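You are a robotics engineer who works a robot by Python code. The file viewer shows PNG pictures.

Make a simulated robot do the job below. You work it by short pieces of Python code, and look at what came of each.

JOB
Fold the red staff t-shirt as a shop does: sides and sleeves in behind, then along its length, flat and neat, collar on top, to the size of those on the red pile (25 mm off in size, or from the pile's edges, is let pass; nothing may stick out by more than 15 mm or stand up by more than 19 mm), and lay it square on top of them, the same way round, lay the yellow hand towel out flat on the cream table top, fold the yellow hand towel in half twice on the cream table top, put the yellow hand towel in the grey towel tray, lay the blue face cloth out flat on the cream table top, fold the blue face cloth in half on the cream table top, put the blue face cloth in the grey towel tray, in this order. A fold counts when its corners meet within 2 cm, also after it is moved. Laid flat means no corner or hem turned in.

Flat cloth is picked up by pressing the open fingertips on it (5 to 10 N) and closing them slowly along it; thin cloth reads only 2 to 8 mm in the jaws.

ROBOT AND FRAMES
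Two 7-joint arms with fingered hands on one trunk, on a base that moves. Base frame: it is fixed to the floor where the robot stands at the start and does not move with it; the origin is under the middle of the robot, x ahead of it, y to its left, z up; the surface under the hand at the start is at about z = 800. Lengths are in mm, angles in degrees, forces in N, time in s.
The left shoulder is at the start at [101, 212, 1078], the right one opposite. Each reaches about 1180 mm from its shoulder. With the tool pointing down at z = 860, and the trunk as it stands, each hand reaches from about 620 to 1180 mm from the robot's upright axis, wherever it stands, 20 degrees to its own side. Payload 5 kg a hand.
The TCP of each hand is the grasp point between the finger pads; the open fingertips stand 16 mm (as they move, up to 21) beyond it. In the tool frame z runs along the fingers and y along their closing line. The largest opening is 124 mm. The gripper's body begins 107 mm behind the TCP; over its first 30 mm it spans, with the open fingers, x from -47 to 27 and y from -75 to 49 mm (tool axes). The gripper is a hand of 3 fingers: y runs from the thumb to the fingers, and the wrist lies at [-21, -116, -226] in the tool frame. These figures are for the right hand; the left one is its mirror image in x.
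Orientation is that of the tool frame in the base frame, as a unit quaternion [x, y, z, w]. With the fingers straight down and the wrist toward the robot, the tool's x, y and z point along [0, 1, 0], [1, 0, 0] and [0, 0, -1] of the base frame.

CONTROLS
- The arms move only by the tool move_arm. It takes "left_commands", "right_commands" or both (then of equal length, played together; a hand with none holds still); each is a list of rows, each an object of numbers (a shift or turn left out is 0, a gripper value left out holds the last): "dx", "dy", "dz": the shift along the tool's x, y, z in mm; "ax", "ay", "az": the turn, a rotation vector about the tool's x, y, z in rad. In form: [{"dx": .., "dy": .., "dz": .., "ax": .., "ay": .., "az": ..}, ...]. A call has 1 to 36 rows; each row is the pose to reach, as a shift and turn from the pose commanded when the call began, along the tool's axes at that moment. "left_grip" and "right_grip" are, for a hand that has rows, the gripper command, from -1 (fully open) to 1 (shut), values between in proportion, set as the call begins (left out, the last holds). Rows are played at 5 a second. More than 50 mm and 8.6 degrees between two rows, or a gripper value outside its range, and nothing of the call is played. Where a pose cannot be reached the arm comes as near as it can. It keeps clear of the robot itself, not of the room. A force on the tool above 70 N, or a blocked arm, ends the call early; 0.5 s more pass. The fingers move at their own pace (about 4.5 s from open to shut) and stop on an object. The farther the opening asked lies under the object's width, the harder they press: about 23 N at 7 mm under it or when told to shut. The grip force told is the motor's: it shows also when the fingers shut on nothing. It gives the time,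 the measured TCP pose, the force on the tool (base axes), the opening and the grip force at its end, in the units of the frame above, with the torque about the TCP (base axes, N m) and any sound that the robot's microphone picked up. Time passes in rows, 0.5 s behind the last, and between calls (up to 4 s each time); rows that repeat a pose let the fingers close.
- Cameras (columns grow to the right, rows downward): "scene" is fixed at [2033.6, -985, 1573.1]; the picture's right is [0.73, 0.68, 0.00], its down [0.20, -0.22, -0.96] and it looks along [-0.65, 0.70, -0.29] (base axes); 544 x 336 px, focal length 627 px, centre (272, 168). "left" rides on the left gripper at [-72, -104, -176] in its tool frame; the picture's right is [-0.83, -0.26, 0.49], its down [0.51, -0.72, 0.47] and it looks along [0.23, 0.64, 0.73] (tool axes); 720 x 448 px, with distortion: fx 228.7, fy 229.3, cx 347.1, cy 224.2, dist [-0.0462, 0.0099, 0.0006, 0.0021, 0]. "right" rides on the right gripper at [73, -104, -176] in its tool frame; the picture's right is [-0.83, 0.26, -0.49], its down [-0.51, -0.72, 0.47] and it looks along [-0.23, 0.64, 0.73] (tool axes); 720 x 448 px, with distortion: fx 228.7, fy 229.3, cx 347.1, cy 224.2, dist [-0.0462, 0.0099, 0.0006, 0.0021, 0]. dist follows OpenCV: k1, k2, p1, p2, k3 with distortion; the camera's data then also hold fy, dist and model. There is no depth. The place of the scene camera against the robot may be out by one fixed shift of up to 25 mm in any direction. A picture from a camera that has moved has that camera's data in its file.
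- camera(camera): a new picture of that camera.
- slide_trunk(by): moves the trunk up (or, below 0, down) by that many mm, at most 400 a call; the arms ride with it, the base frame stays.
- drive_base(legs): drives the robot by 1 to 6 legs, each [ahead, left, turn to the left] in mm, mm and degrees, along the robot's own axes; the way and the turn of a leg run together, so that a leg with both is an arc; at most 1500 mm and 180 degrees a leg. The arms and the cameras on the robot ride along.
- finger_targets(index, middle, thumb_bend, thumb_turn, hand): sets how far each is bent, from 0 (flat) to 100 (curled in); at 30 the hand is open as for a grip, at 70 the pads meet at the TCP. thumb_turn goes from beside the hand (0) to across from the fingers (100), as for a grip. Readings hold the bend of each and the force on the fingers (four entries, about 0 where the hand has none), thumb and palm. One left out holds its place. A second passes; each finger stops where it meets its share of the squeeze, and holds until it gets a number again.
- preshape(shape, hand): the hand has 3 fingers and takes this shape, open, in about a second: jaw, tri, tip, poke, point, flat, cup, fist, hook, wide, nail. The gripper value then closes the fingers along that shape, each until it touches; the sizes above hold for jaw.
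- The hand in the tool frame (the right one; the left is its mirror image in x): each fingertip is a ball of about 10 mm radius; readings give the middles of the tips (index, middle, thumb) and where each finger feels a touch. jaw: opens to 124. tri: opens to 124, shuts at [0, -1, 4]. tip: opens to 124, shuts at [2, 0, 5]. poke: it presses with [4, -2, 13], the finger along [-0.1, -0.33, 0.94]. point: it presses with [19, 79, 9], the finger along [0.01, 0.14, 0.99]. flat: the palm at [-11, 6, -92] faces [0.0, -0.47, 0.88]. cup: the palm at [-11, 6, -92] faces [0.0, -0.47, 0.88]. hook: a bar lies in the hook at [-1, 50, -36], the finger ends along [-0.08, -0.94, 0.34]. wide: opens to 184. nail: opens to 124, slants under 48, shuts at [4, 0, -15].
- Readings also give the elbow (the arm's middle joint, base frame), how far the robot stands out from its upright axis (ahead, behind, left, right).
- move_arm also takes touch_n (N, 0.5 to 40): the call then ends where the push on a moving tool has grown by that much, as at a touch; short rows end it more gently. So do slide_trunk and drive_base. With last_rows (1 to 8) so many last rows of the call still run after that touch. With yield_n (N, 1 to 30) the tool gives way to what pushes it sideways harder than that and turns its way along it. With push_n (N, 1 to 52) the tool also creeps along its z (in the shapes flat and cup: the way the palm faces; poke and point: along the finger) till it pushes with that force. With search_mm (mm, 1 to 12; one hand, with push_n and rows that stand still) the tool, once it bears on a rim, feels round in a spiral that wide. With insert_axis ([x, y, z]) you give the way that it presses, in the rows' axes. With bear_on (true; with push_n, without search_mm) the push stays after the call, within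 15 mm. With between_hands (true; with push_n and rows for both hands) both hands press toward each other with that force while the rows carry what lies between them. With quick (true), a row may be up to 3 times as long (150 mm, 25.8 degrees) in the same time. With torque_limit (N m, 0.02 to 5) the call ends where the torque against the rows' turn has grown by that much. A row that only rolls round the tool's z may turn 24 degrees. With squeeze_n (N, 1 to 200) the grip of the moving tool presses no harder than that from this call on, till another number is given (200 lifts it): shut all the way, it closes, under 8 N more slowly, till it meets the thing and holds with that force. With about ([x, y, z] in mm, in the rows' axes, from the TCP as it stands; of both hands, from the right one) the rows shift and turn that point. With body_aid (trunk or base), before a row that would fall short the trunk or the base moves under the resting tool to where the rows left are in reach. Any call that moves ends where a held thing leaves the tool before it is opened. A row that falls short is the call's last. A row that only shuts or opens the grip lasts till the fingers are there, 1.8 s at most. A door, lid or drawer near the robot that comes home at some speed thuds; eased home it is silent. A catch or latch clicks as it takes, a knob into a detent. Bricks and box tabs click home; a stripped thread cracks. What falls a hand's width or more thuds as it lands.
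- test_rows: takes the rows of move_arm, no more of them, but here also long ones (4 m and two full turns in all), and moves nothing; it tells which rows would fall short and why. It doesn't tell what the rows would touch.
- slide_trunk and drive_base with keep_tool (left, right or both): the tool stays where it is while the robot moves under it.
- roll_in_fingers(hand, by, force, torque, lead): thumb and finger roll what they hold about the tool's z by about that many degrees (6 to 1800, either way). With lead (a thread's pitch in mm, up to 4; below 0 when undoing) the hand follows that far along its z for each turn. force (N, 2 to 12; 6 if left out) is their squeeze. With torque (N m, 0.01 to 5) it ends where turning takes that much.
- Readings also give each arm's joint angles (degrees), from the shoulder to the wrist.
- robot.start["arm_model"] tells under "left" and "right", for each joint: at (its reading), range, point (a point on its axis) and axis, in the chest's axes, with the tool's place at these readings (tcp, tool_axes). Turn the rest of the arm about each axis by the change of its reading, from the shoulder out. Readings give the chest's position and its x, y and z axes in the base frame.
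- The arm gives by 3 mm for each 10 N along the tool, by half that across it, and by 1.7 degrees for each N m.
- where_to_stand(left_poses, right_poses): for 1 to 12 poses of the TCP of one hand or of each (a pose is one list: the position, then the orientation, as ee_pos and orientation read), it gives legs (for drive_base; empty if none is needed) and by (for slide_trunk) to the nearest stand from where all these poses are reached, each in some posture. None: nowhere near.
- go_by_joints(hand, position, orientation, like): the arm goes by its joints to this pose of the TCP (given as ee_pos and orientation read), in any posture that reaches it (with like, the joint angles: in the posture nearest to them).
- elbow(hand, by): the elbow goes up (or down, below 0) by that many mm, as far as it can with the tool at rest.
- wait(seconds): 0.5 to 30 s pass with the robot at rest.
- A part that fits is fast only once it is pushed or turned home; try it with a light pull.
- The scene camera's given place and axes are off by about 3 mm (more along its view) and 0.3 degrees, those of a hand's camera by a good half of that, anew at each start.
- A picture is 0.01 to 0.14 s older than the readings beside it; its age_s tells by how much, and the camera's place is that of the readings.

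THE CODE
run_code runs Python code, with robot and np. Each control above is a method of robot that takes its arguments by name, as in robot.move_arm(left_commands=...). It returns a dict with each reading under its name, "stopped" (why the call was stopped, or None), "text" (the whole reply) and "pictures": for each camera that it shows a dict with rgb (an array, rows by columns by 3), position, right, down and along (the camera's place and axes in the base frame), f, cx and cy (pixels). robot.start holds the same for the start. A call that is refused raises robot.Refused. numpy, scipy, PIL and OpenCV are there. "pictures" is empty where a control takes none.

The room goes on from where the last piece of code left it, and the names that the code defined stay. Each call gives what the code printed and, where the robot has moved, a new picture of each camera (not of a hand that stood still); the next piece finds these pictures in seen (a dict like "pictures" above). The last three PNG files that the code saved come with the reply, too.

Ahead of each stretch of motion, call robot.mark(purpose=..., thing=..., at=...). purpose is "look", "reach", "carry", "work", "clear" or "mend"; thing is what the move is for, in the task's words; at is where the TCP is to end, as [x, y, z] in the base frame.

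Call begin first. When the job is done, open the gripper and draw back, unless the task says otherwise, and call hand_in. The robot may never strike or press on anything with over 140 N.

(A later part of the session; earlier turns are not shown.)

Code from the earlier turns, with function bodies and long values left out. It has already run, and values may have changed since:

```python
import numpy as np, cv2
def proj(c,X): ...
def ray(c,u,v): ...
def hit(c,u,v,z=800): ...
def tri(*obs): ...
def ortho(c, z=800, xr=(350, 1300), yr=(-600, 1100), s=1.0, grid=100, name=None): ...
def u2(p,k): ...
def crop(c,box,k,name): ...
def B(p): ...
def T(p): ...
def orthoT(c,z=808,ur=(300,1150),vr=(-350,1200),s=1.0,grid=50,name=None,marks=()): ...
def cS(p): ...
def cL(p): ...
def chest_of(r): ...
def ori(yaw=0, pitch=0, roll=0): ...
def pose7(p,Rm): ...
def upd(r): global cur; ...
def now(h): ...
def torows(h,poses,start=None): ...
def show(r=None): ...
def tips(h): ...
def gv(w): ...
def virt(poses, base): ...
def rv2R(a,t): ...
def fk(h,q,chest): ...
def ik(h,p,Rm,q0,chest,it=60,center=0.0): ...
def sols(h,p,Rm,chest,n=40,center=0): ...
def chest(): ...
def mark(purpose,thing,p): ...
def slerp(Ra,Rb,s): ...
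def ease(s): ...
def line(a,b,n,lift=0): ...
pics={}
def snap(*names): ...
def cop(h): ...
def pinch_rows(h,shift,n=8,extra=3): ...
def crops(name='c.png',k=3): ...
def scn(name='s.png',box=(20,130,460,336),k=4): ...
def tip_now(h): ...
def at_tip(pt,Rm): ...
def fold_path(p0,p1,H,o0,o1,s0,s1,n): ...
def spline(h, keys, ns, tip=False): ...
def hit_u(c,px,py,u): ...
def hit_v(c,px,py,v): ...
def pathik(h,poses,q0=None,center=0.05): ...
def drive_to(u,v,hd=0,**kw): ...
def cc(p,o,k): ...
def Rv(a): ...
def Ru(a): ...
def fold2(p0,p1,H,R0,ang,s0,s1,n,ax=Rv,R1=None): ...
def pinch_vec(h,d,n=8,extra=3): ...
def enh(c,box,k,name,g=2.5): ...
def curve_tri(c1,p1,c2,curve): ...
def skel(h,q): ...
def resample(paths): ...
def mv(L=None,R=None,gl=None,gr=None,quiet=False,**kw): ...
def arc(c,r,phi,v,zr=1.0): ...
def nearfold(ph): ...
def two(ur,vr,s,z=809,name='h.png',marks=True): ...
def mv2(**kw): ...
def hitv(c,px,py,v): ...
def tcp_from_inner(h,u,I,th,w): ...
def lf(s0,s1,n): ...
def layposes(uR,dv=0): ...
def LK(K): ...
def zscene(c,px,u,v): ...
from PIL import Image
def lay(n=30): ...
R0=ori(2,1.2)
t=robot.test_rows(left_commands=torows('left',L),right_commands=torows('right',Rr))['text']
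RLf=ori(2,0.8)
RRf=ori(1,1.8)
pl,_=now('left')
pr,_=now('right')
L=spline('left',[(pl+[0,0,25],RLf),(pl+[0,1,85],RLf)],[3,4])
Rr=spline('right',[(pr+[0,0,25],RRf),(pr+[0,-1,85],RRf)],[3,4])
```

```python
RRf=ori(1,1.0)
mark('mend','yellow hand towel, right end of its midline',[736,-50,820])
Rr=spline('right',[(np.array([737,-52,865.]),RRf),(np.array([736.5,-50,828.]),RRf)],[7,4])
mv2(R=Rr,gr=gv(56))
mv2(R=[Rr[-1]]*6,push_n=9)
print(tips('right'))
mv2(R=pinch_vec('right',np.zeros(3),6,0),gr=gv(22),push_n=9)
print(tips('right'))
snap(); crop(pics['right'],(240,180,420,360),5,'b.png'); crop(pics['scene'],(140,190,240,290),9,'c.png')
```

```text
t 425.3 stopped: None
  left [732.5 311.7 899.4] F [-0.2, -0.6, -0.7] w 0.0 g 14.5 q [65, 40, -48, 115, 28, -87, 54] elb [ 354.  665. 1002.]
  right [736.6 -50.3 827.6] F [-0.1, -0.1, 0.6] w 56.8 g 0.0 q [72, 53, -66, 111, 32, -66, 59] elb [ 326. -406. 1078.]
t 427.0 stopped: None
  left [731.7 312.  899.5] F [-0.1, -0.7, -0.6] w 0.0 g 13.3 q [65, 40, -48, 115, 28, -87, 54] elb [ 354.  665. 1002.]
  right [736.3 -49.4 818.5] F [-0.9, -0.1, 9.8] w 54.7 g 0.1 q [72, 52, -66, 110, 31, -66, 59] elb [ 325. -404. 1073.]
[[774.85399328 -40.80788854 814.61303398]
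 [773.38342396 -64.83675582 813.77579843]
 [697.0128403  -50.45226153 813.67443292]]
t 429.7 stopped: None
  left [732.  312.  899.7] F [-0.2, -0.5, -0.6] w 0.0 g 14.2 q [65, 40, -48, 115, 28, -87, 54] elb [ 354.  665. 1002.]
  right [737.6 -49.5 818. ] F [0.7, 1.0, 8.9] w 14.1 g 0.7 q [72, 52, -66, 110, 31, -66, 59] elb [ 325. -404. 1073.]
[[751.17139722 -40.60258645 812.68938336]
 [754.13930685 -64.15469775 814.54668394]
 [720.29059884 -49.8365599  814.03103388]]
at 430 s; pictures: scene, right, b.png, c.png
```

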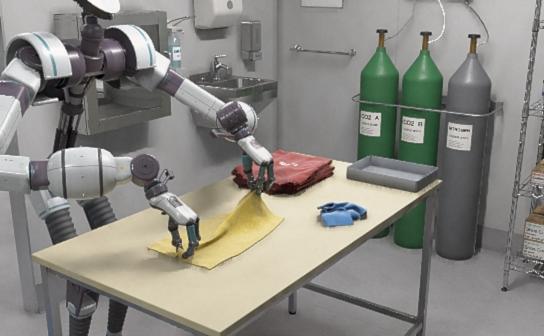

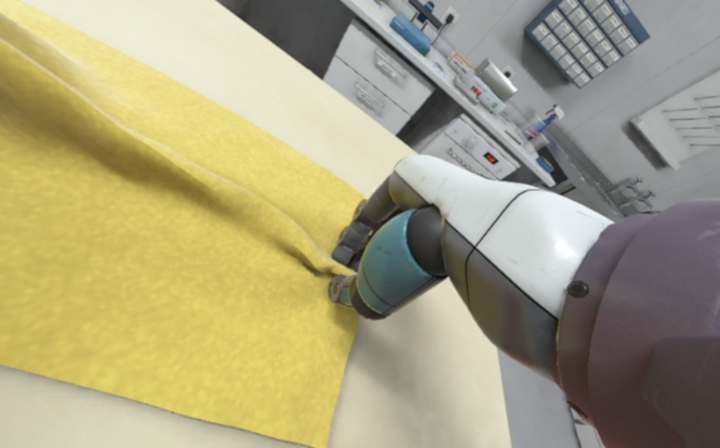

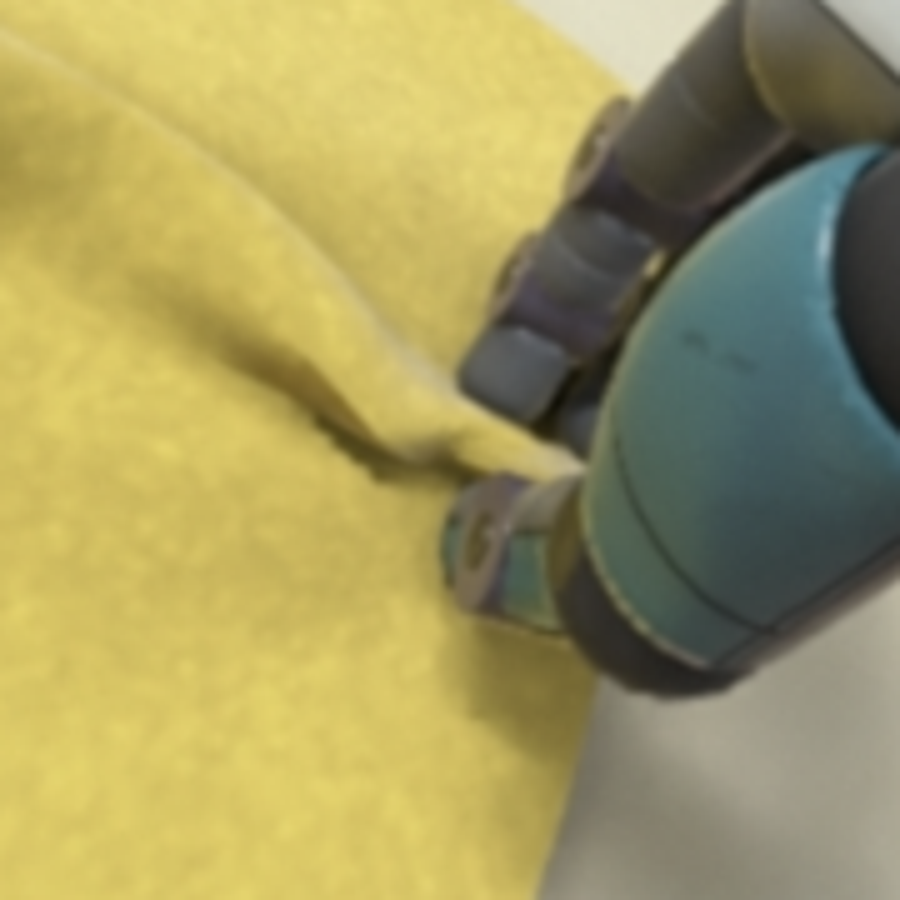

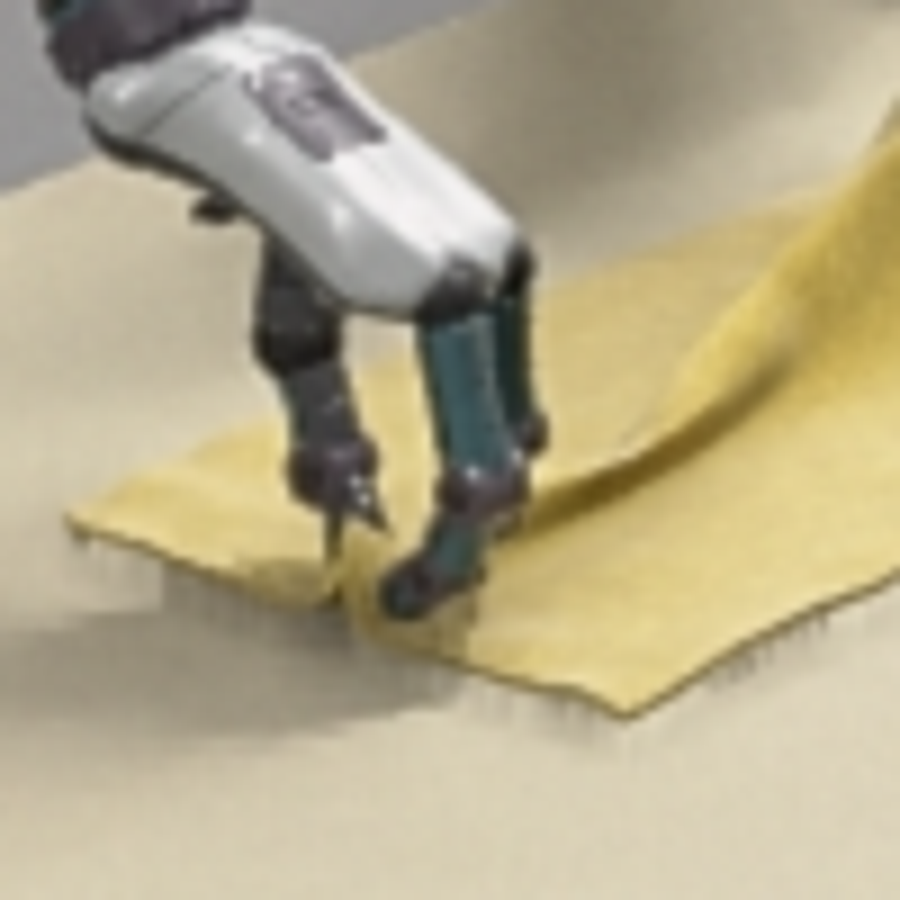

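```python
mv2(R=pinch_vec('right',np.zeros(3),4,1),gr=1,push_n=7)
print(tips('right'))
t_=tips('right'); d=np.linalg.norm(t_[0]-t_[2]); print(d)
if d>17:
    mark('work','fold the yellow hand towel in half',[737,-62,985])
    pl,_=now('left'); pr,_=now('right')
    L=spline('left',[(pl+[0,0,3],RLf),(np.array([733,314,985.]),RLf)],[5,8]); Rr=spline('right',[(np.array([737,-53,880.]),RRf),(np.array([737,-62,985.]),RRf)],[5,8])
    mv2(L=L,R=Rr)
    snap(); Y10=dict(pics)
    crop(pics['scene'],(130,130,330,290),6,'c.png')
```

```text
t 431.3 stopped: None
  left [732.2 311.9 899.8] F [-0.1, -0.6, -0.5] w 0.0 g 14.2 q [65, 40, -48, 115, 28, -87, 54] elb [ 354.  665. 1002.]
  right [737.4 -49.7 817.7] F [-0.4, 0.1, 6.7] w 11.4 g 14.0 q [72, 52, -66, 110, 31, -66, 59] elb [ 325. -404. 1073.]
[[749.82029591 -40.79436407 813.03208567]
 [750.44074693 -65.58738904 813.4332753 ]
 [724.51054801 -49.73267213 816.06248344]]
27.01221945712721
t 434.3 stopped: None
  left [733.8 313.5 985.4] F [-0.1, -0.8, -0.5] w 0.0 g 14.7 q [71, 40, -45, 118, 34, -94, 53] elb [ 383.  664. 1032.]
  right [736.3 -62.  982.3] F [-0.1, 0.3, 0.0] w 11.0 g 14.6 q [82, 56, -60, 117, 45, -78, 55] elb [ 339. -424. 1136.]
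at 435 s; pictures: scene, right, left, c.png
```

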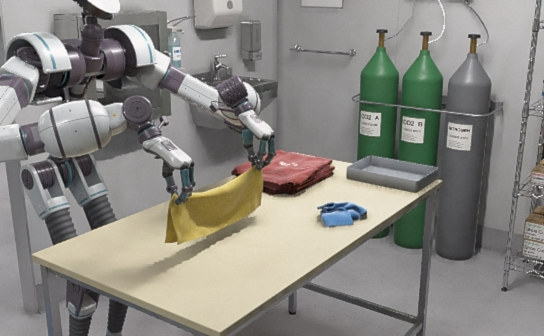

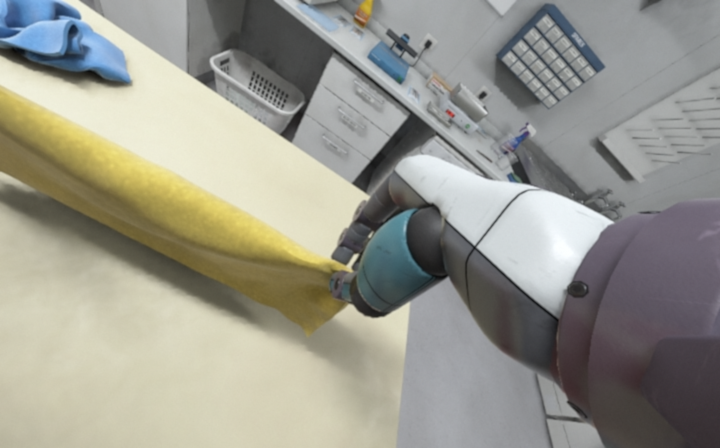

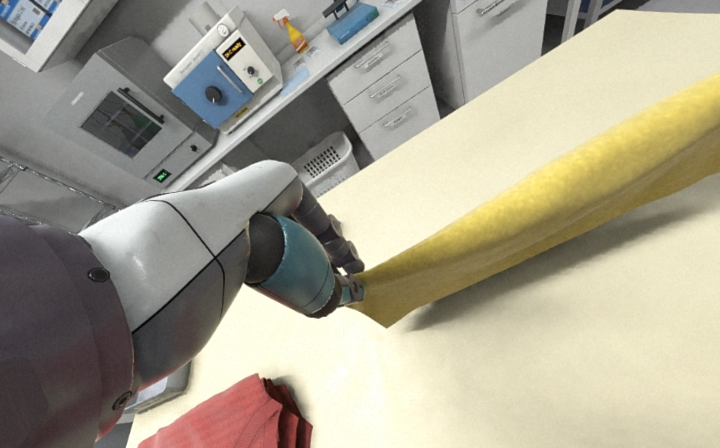

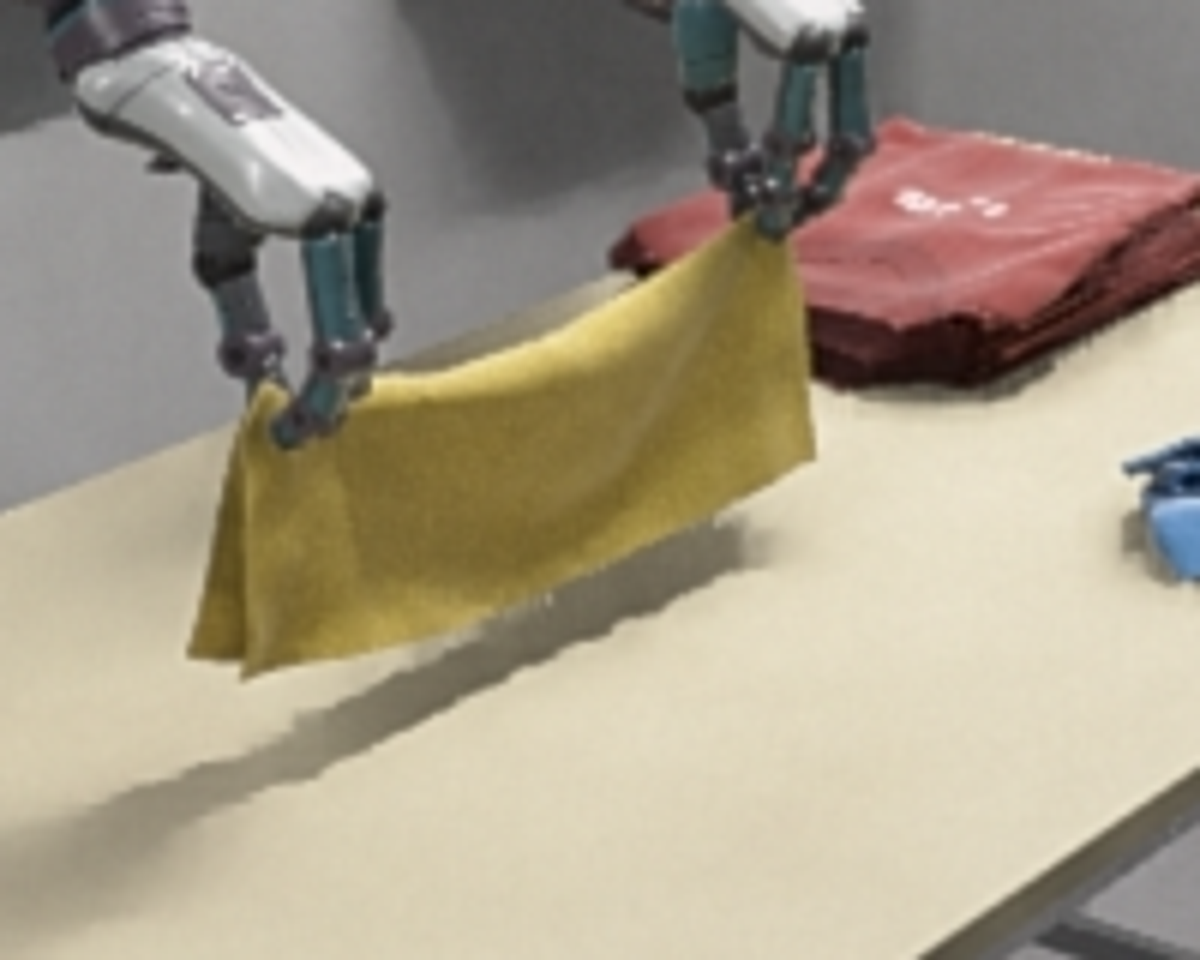

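```python
sc=pics['scene']
def rayT(c,x,y):
    o=np.array(c['position']); d=ray(c,x,y)
    if isinstance(d,tuple): d=d[1]
    return T(o), T(o+d)-T(o)
for nm,c,x,y in [('L near',pics['left'],388,328),('R near',pics['right'],308,336),('sc L far',sc,130+815/6,130+460/6),('sc R far',sc,130+243/6,130+680/6),('sc R near',sc,130+188/6,130+657/6)]:
    o,d=rayT(c,x,y); print(nm,[np.round(o+d*(z-o[2])/d[2]) for z in (820,835,850,865)])
X,res=tri((pics['right'],308,336),(sc,130+188/6,130+657/6)); print(T(X),res)
```

```text
L near [array([717., 344., 820.]), array([713., 339., 835.]), array([709., 334., 850.]), array([706., 330., 865.])]
R near [array([713., -98., 820.]), array([709., -94., 835.]), array([706., -89., 850.]), array([702., -84., 865.])]
sc L far [array([710., 375., 820.]), array([733., 343., 835.]), array([757., 311., 850.]), array([780., 279., 865.])]
sc R far [array([663., -34., 820.]), array([688., -57., 835.]), array([712., -81., 850.]), array([ 737., -105.,  865.])]
sc R near [array([621., -29., 820.]), array([646., -53., 835.]), array([672., -77., 850.]), array([ 697., -101.,  865.])]
[697.41235577 -90.82210644 861.52382031] [np.float64(7.8), np.float64(7.8)]
at 435 s; pictures: none, as the robot has not moved
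```

```python
L1=spline('left',[(np.array([855,315,1003.]),ori(2,8))],[10]); R1=spline('right',[(np.array([858,-65,985.]),ori(1,8))],[10])
L1+=[L1[-1]]; R1+=[R1[-1]]
def lay2(n=20):
    Ls=[];Rs=[]
    for i in range(1,n+1):
        s=ease(i/n); h=s**0.9
        Ls.append((np.array([855+(655-855)*h,315,1003+(836-1003)*s]),ori(2,8+27*s)))
        Rs.append((np.array([858+(674-858)*h,-65,985+(834-985)*s]),ori(1,8+27*s)))
    return Ls,Rs
L2,R2=lay2()
t=robot.test_rows(left_commands=torows('left',L1+L2),right_commands=torows('right',R1+R2))['text']; print(t[:500])
if t.startswith('every'):
    mark('work','fold the yellow hand towel in half',[655,315,836])
    mv2(L=L1+L2,R=R1+R2)
    snap(); Y11=dict(pics)
    crop(pics['scene'],(130,150,330,290),6,'c.png')
    two((600,900),(-140,380),1.8,z=810)
```

```text
every row is in reach
left fingertips at the last pose, as now bent (base frame): [[619.0, 389.0, 833.0], [614.0, 413.0, 834.0], [601.0, 395.0, 823.0]]
right fingertips at the last pose, as now bent (base frame): [[688.0, 30.0, 837.0], [692.0, 7.0, 838.0], [667.0, 20.0, 825.0]]
t 443.7 stopped: None
  left [655.3 316.2 835.9] F [0.7, -1.2, -0.5] w 0.0 g 13.9 q [40, 47, -54, 127, -28, -66, 77] elb [202. 710. 948.]
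  right [673.8 -64.6 833.1] F [0.0, 0.4, -0.5] w 11.2 g 14.1 q [48, 61, -62, 124, -26, -57, 90] elb [ 205. -447. 1046.]
at 444 s; pictures: scene, right, left, c.png, h.png
```

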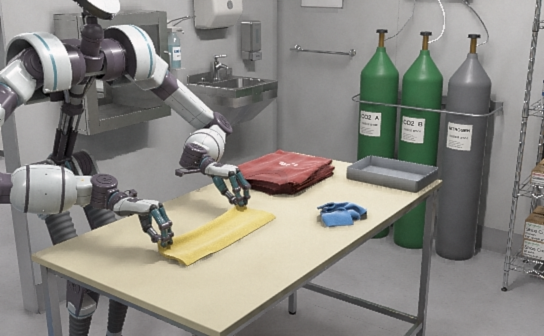

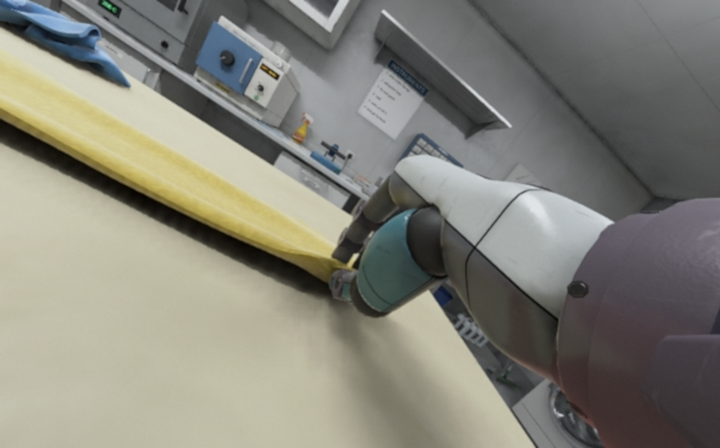

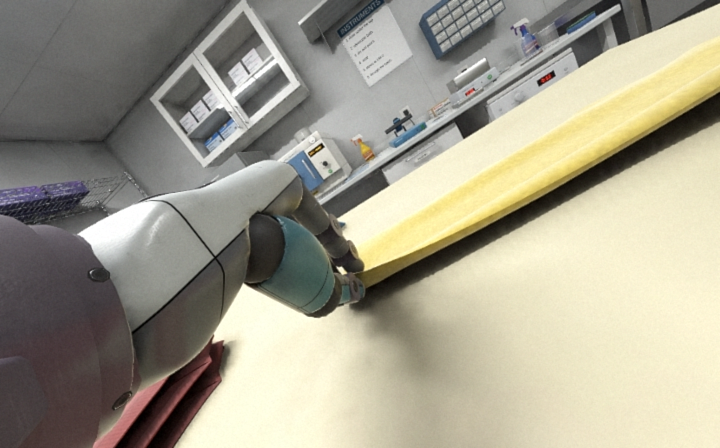

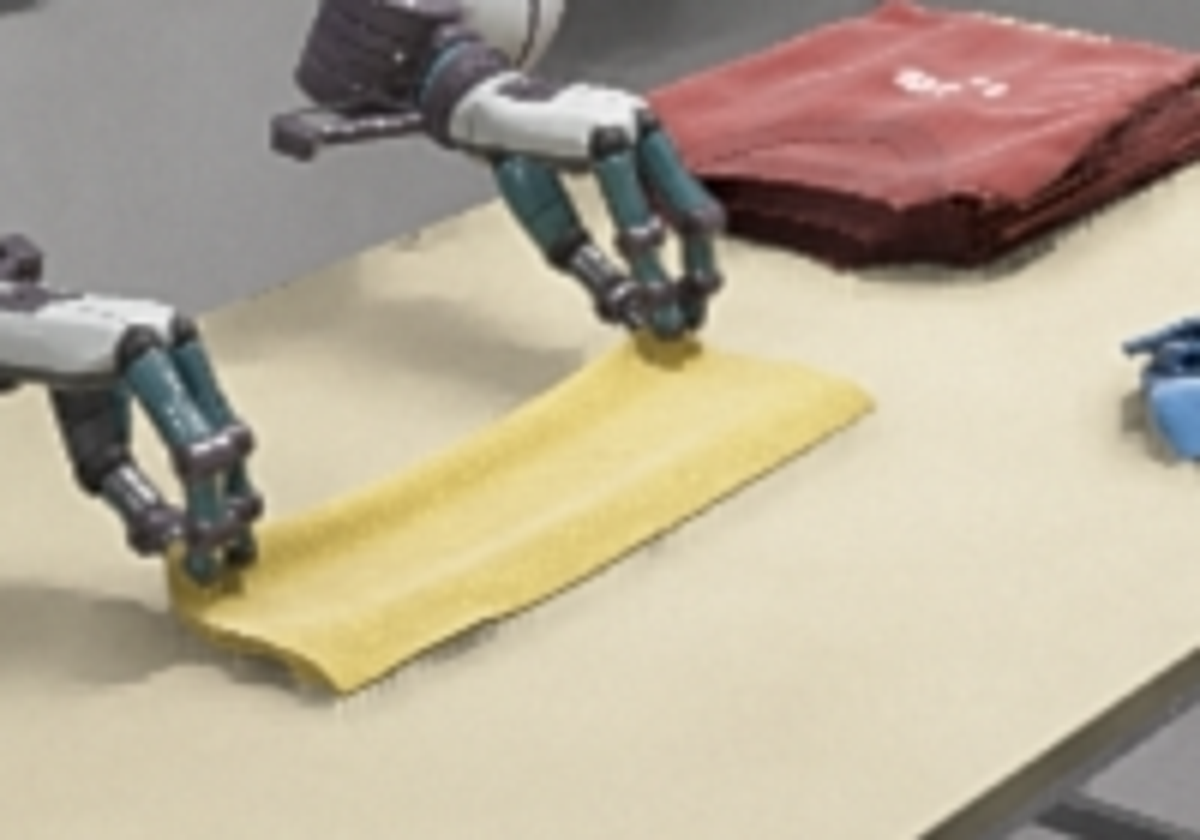

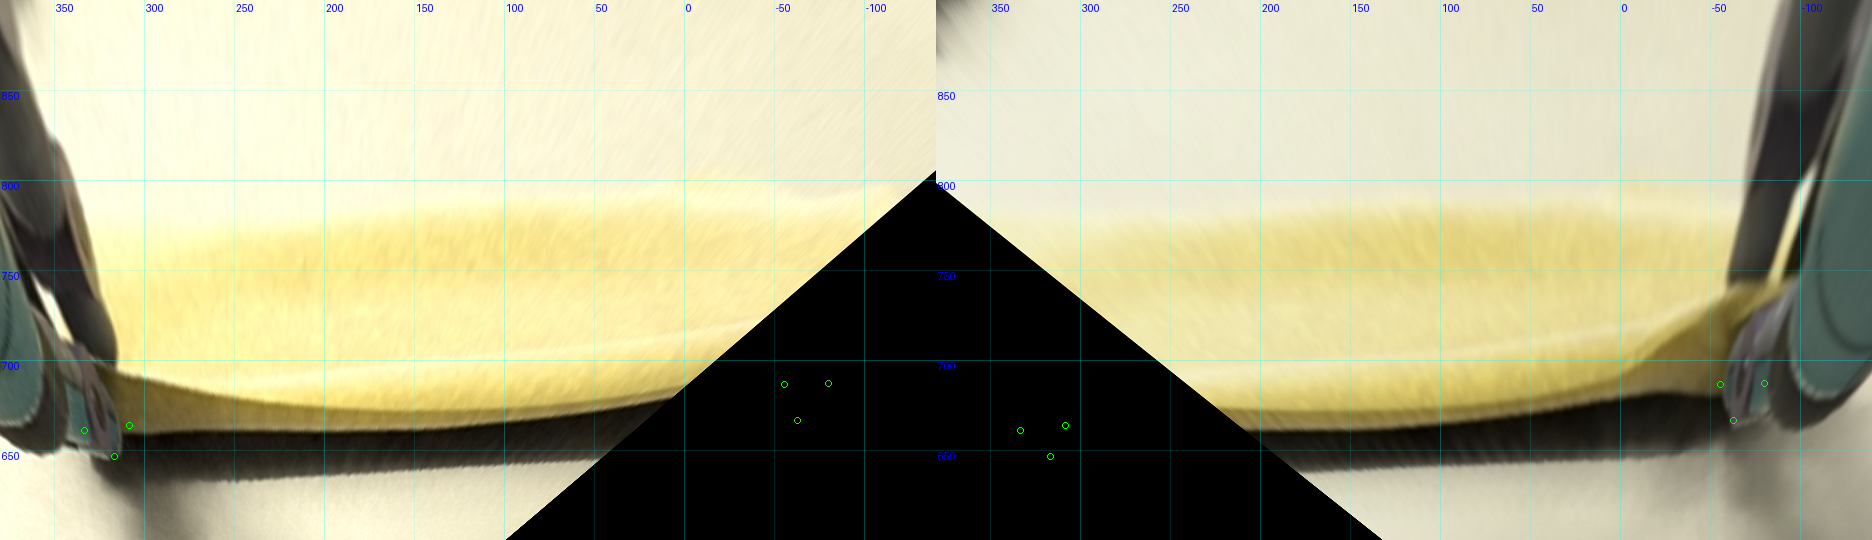

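```python
ims=[]
for i in range(4):
    ims.append(robot.camera(camera='scene')['pictures']['scene']['rgb'].astype(float))
avg=np.mean(ims,0).astype(np.uint8)
Image.fromarray(avg).crop((150,225,220,275)).resize((1260,900),Image.LANCZOS).save('a.png')
Image.fromarray(avg).crop((220,190,290,240)).resize((1260,900),Image.LANCZOS).save('b.png')
orthoT(pics['scene'],806,(560,900),(-160,420),2,name='c.png')
```

```text
at 444 s; pictures: a.png, b.png, c.png
```

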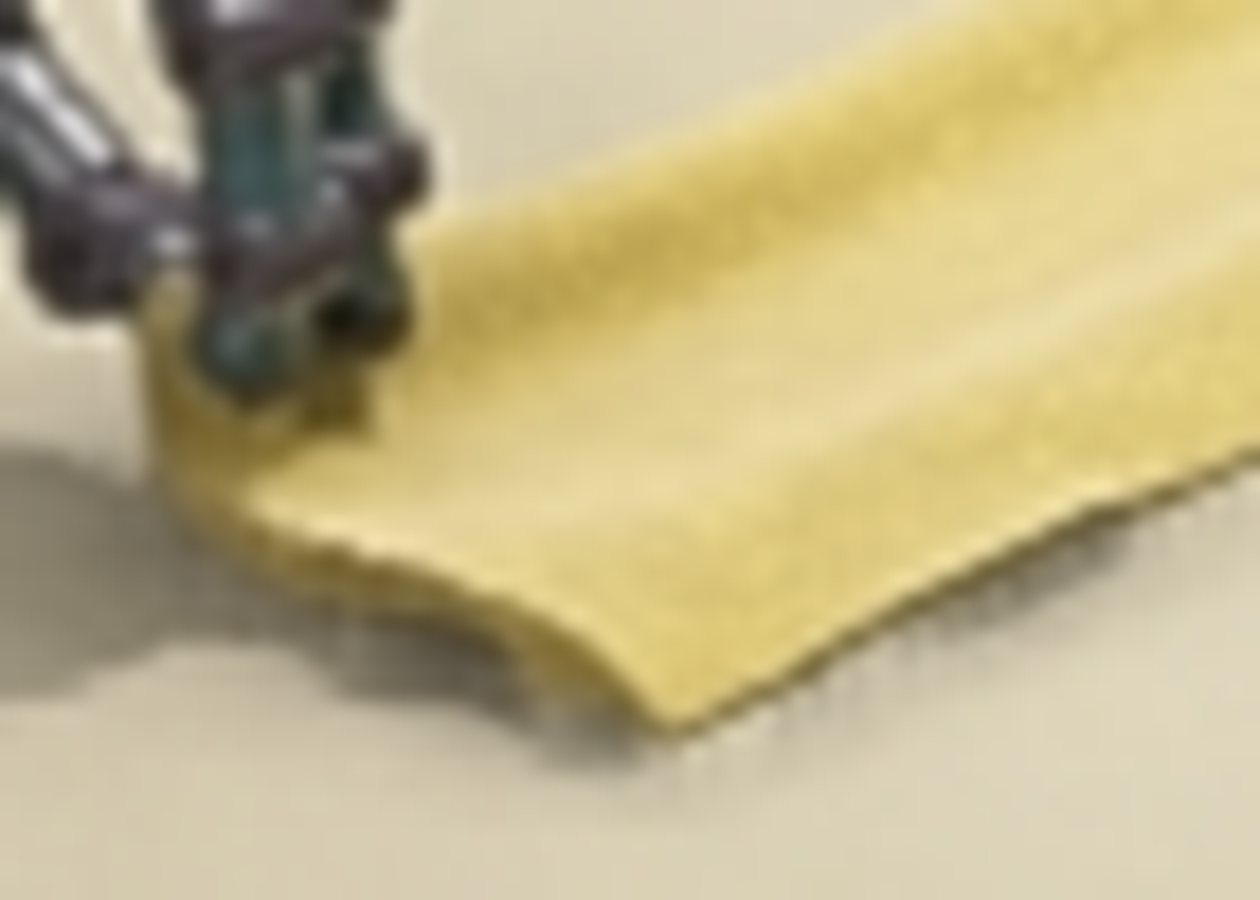

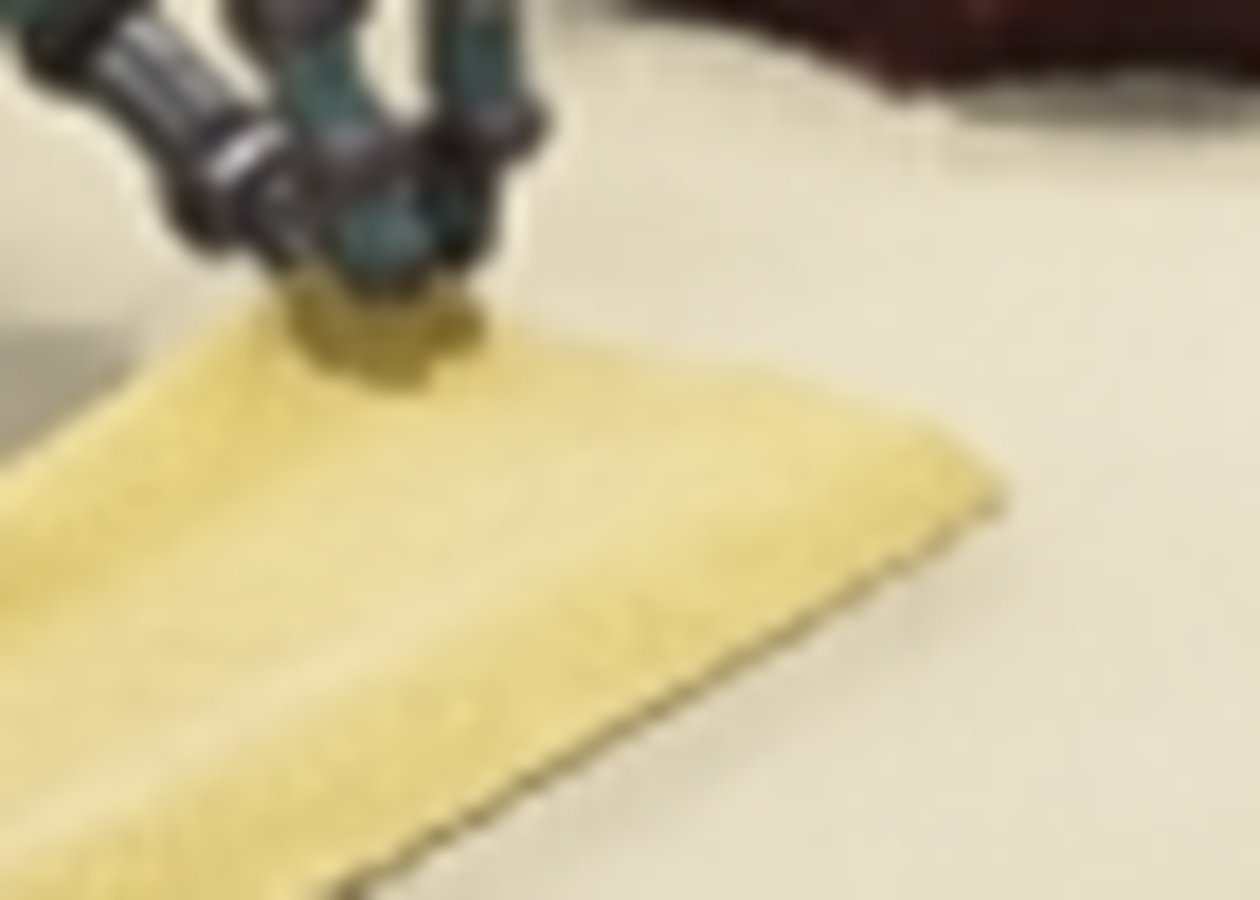

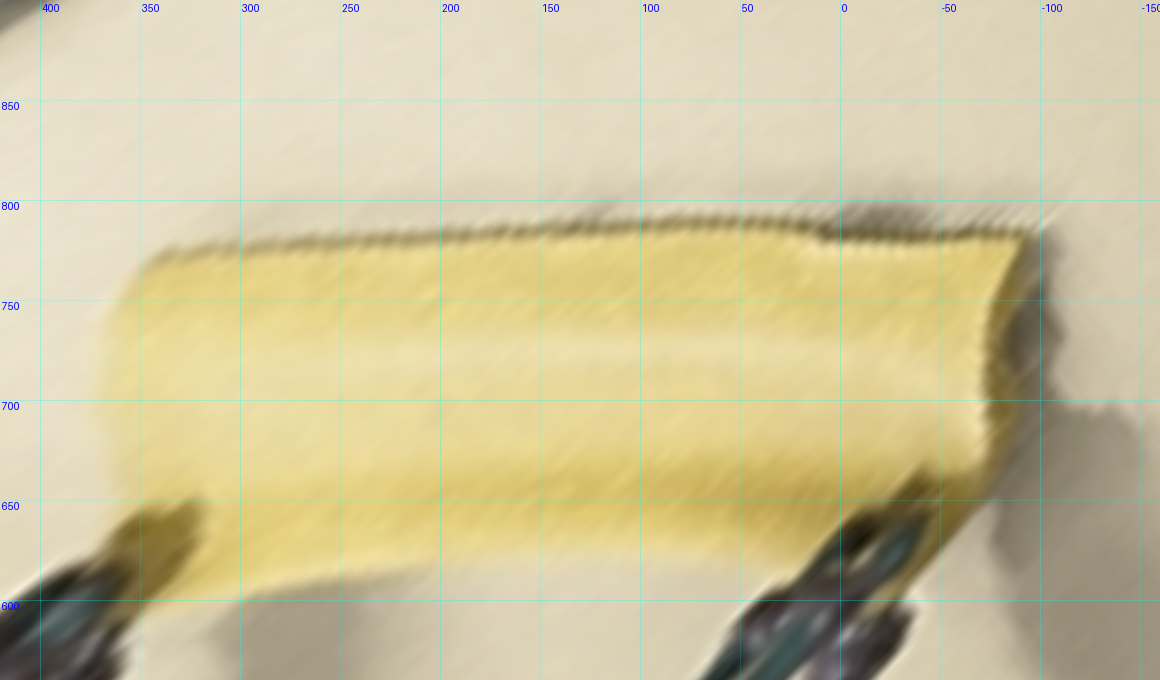

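```python
RLt=ori(2,38); RRt=ori(1,38)
L=spline('left',[(np.array([648,315,827.]),RLt)],[4]); Rr=spline('right',[(np.array([664,-65,826.]),RRt)],[4])
mv2(L=L,R=Rr)
mark('clear','yellow hand towel',[720,340,900])
pl,_=now('left'); pr,_=now('right')
L=[(pl,RLt)]*4+spline('left',[(pl+[-22,0,4],RLt),(np.array([640,325,880.]),ori(-20,20)),(np.array([735,335,900.]),ori(-80,0))],[3,5,8])
Rr=[(pr,RRt)]*4+spline('right',[(pr+[-32,0,4],RRt),(np.array([645,-75,880.]),ori(20,20)),(np.array([745,-90,900.]),ori(80,0))],[3,5,8])
t=robot.test_rows(left_commands=torows('left',L),right_commands=torows('right',Rr))['text']; print(t[:100])
r=mv(L,Rr,gv(28),gv(30))
snap(); Y12=dict(pics)
crop(pics['scene'],(130,150,330,290),6,'c.png')
two((580,860),(-140,380),1.8,z=810)
```

```text
t 445.0 stopped: None
  left [647.8 315.4 826.4] F [0.9, -0.9, 0.0] w 0.0 g 14.1 q [38, 47, -54, 126, -35, -65, 80] elb [187. 707. 940.]
  right [664.1 -65.6 826.3] F [0.2, 0.2, -0.1] w 11.2 g 14.0 q [46, 61, -61, 124, -32, -57, 93] elb [ 193. -447. 1040.]
every row is in reach
left fingertips at the last pose, as now bent (base frame): [[680.0, 416.0, 89
t 449.8 stopped: None
  left [734.7 334.8 900. ] F [-0.1, -0.2, -0.3] w 28.9 g 0.1 q [88, 50, -71, 95, 99, -61, -44] elb [ 386.  725. 1138.]
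  right [744.5 -90.3 900.2] F [-0.1, 0.1, 0.4] w 31.4 g 0.0 q [95, 56, -81, 90, 110, -60, -56] elb [ 362. -423. 1183.]
at 450 s; pictures: scene, right, left, c.png, h.png
```

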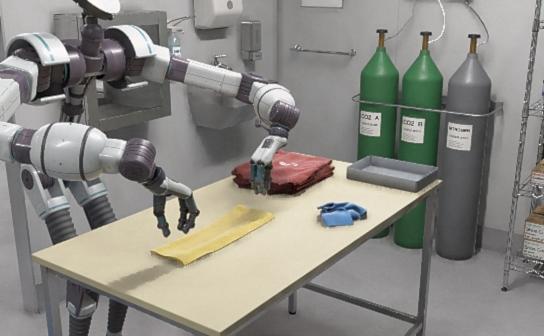

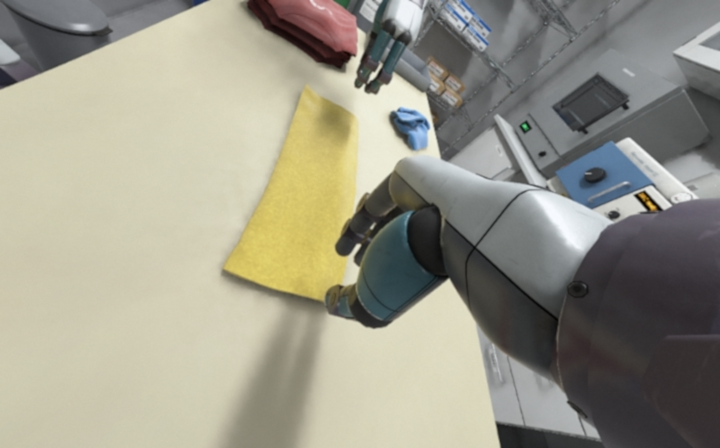

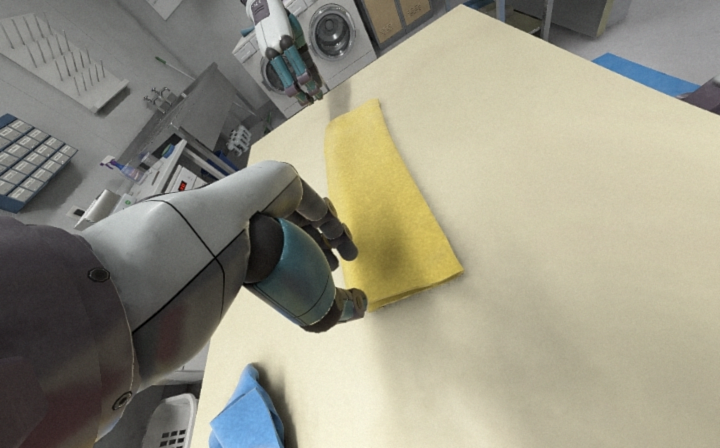

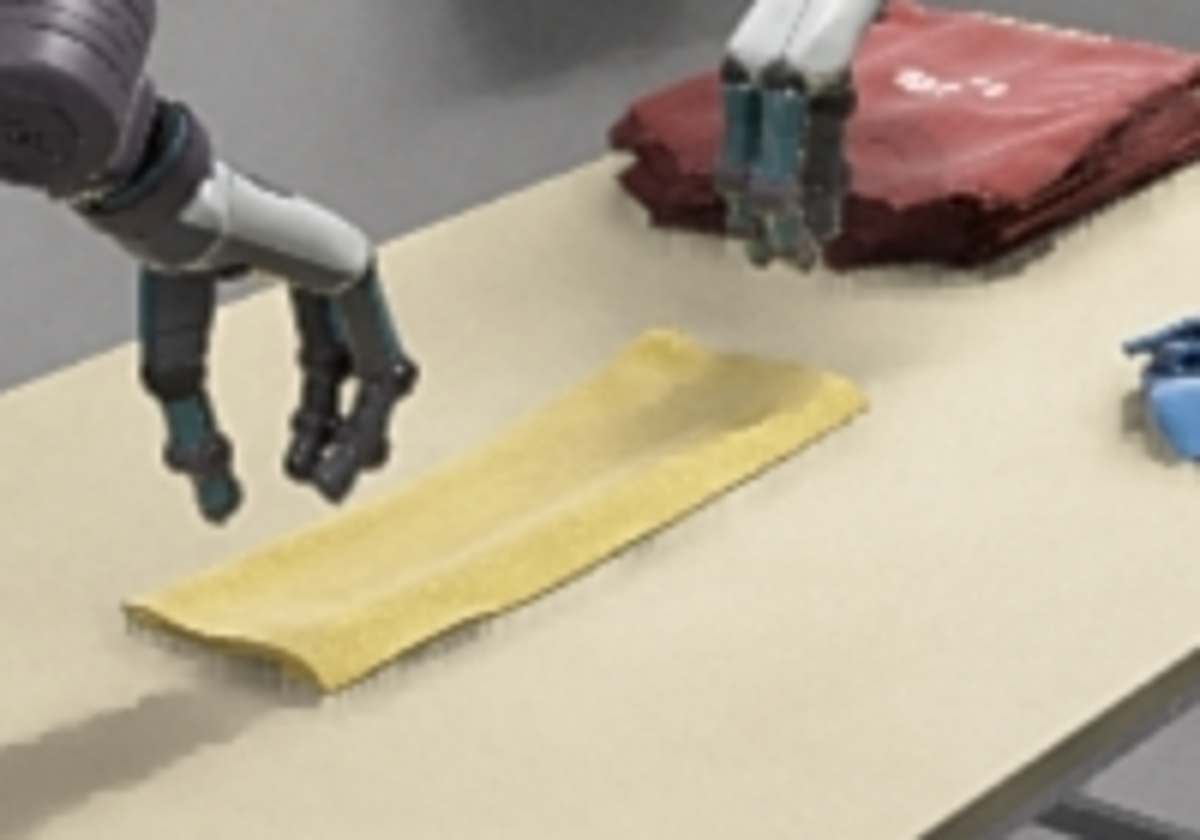

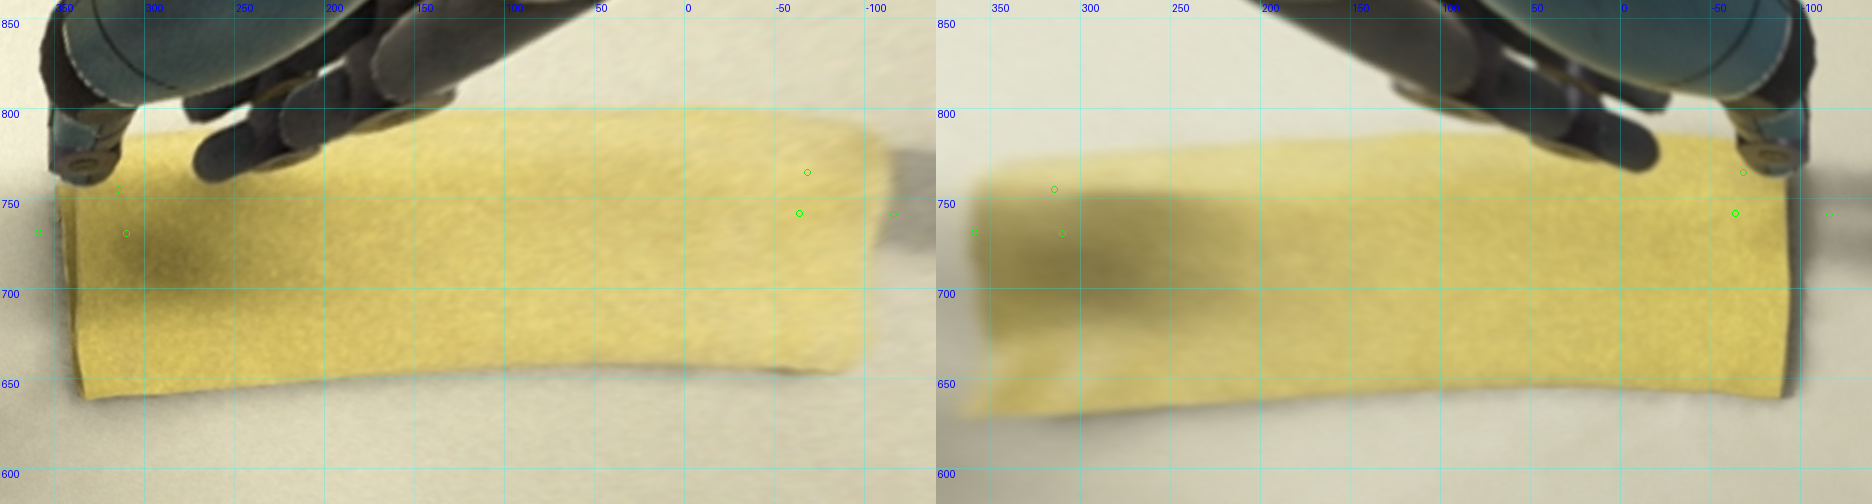

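```python
def avgpic(cam,n=5):
    return np.mean([robot.camera(camera=cam)['pictures'][cam]['rgb'].astype(float) for i in range(n)],0)
a=avgpic('scene'); Image.fromarray(a.astype(np.uint8)).crop((145,238,205,273)).resize((1320,770),Image.LANCZOS).save('a.png')
a=avgpic('left'); Image.fromarray(np.clip((a-40)*1.5,0,255).astype(np.uint8)).crop((345,250,475,330)).resize((1300,800),Image.LANCZOS).save('b.png')
a=avgpic('right'); Image.fromarray(np.clip((a-40)*1.4,0,255).astype(np.uint8)).crop((215,245,345,325)).resize((1300,800),Image.LANCZOS).save('c.png')
```

```text
at 450 s; pictures: a.png, b.png, c.png
```

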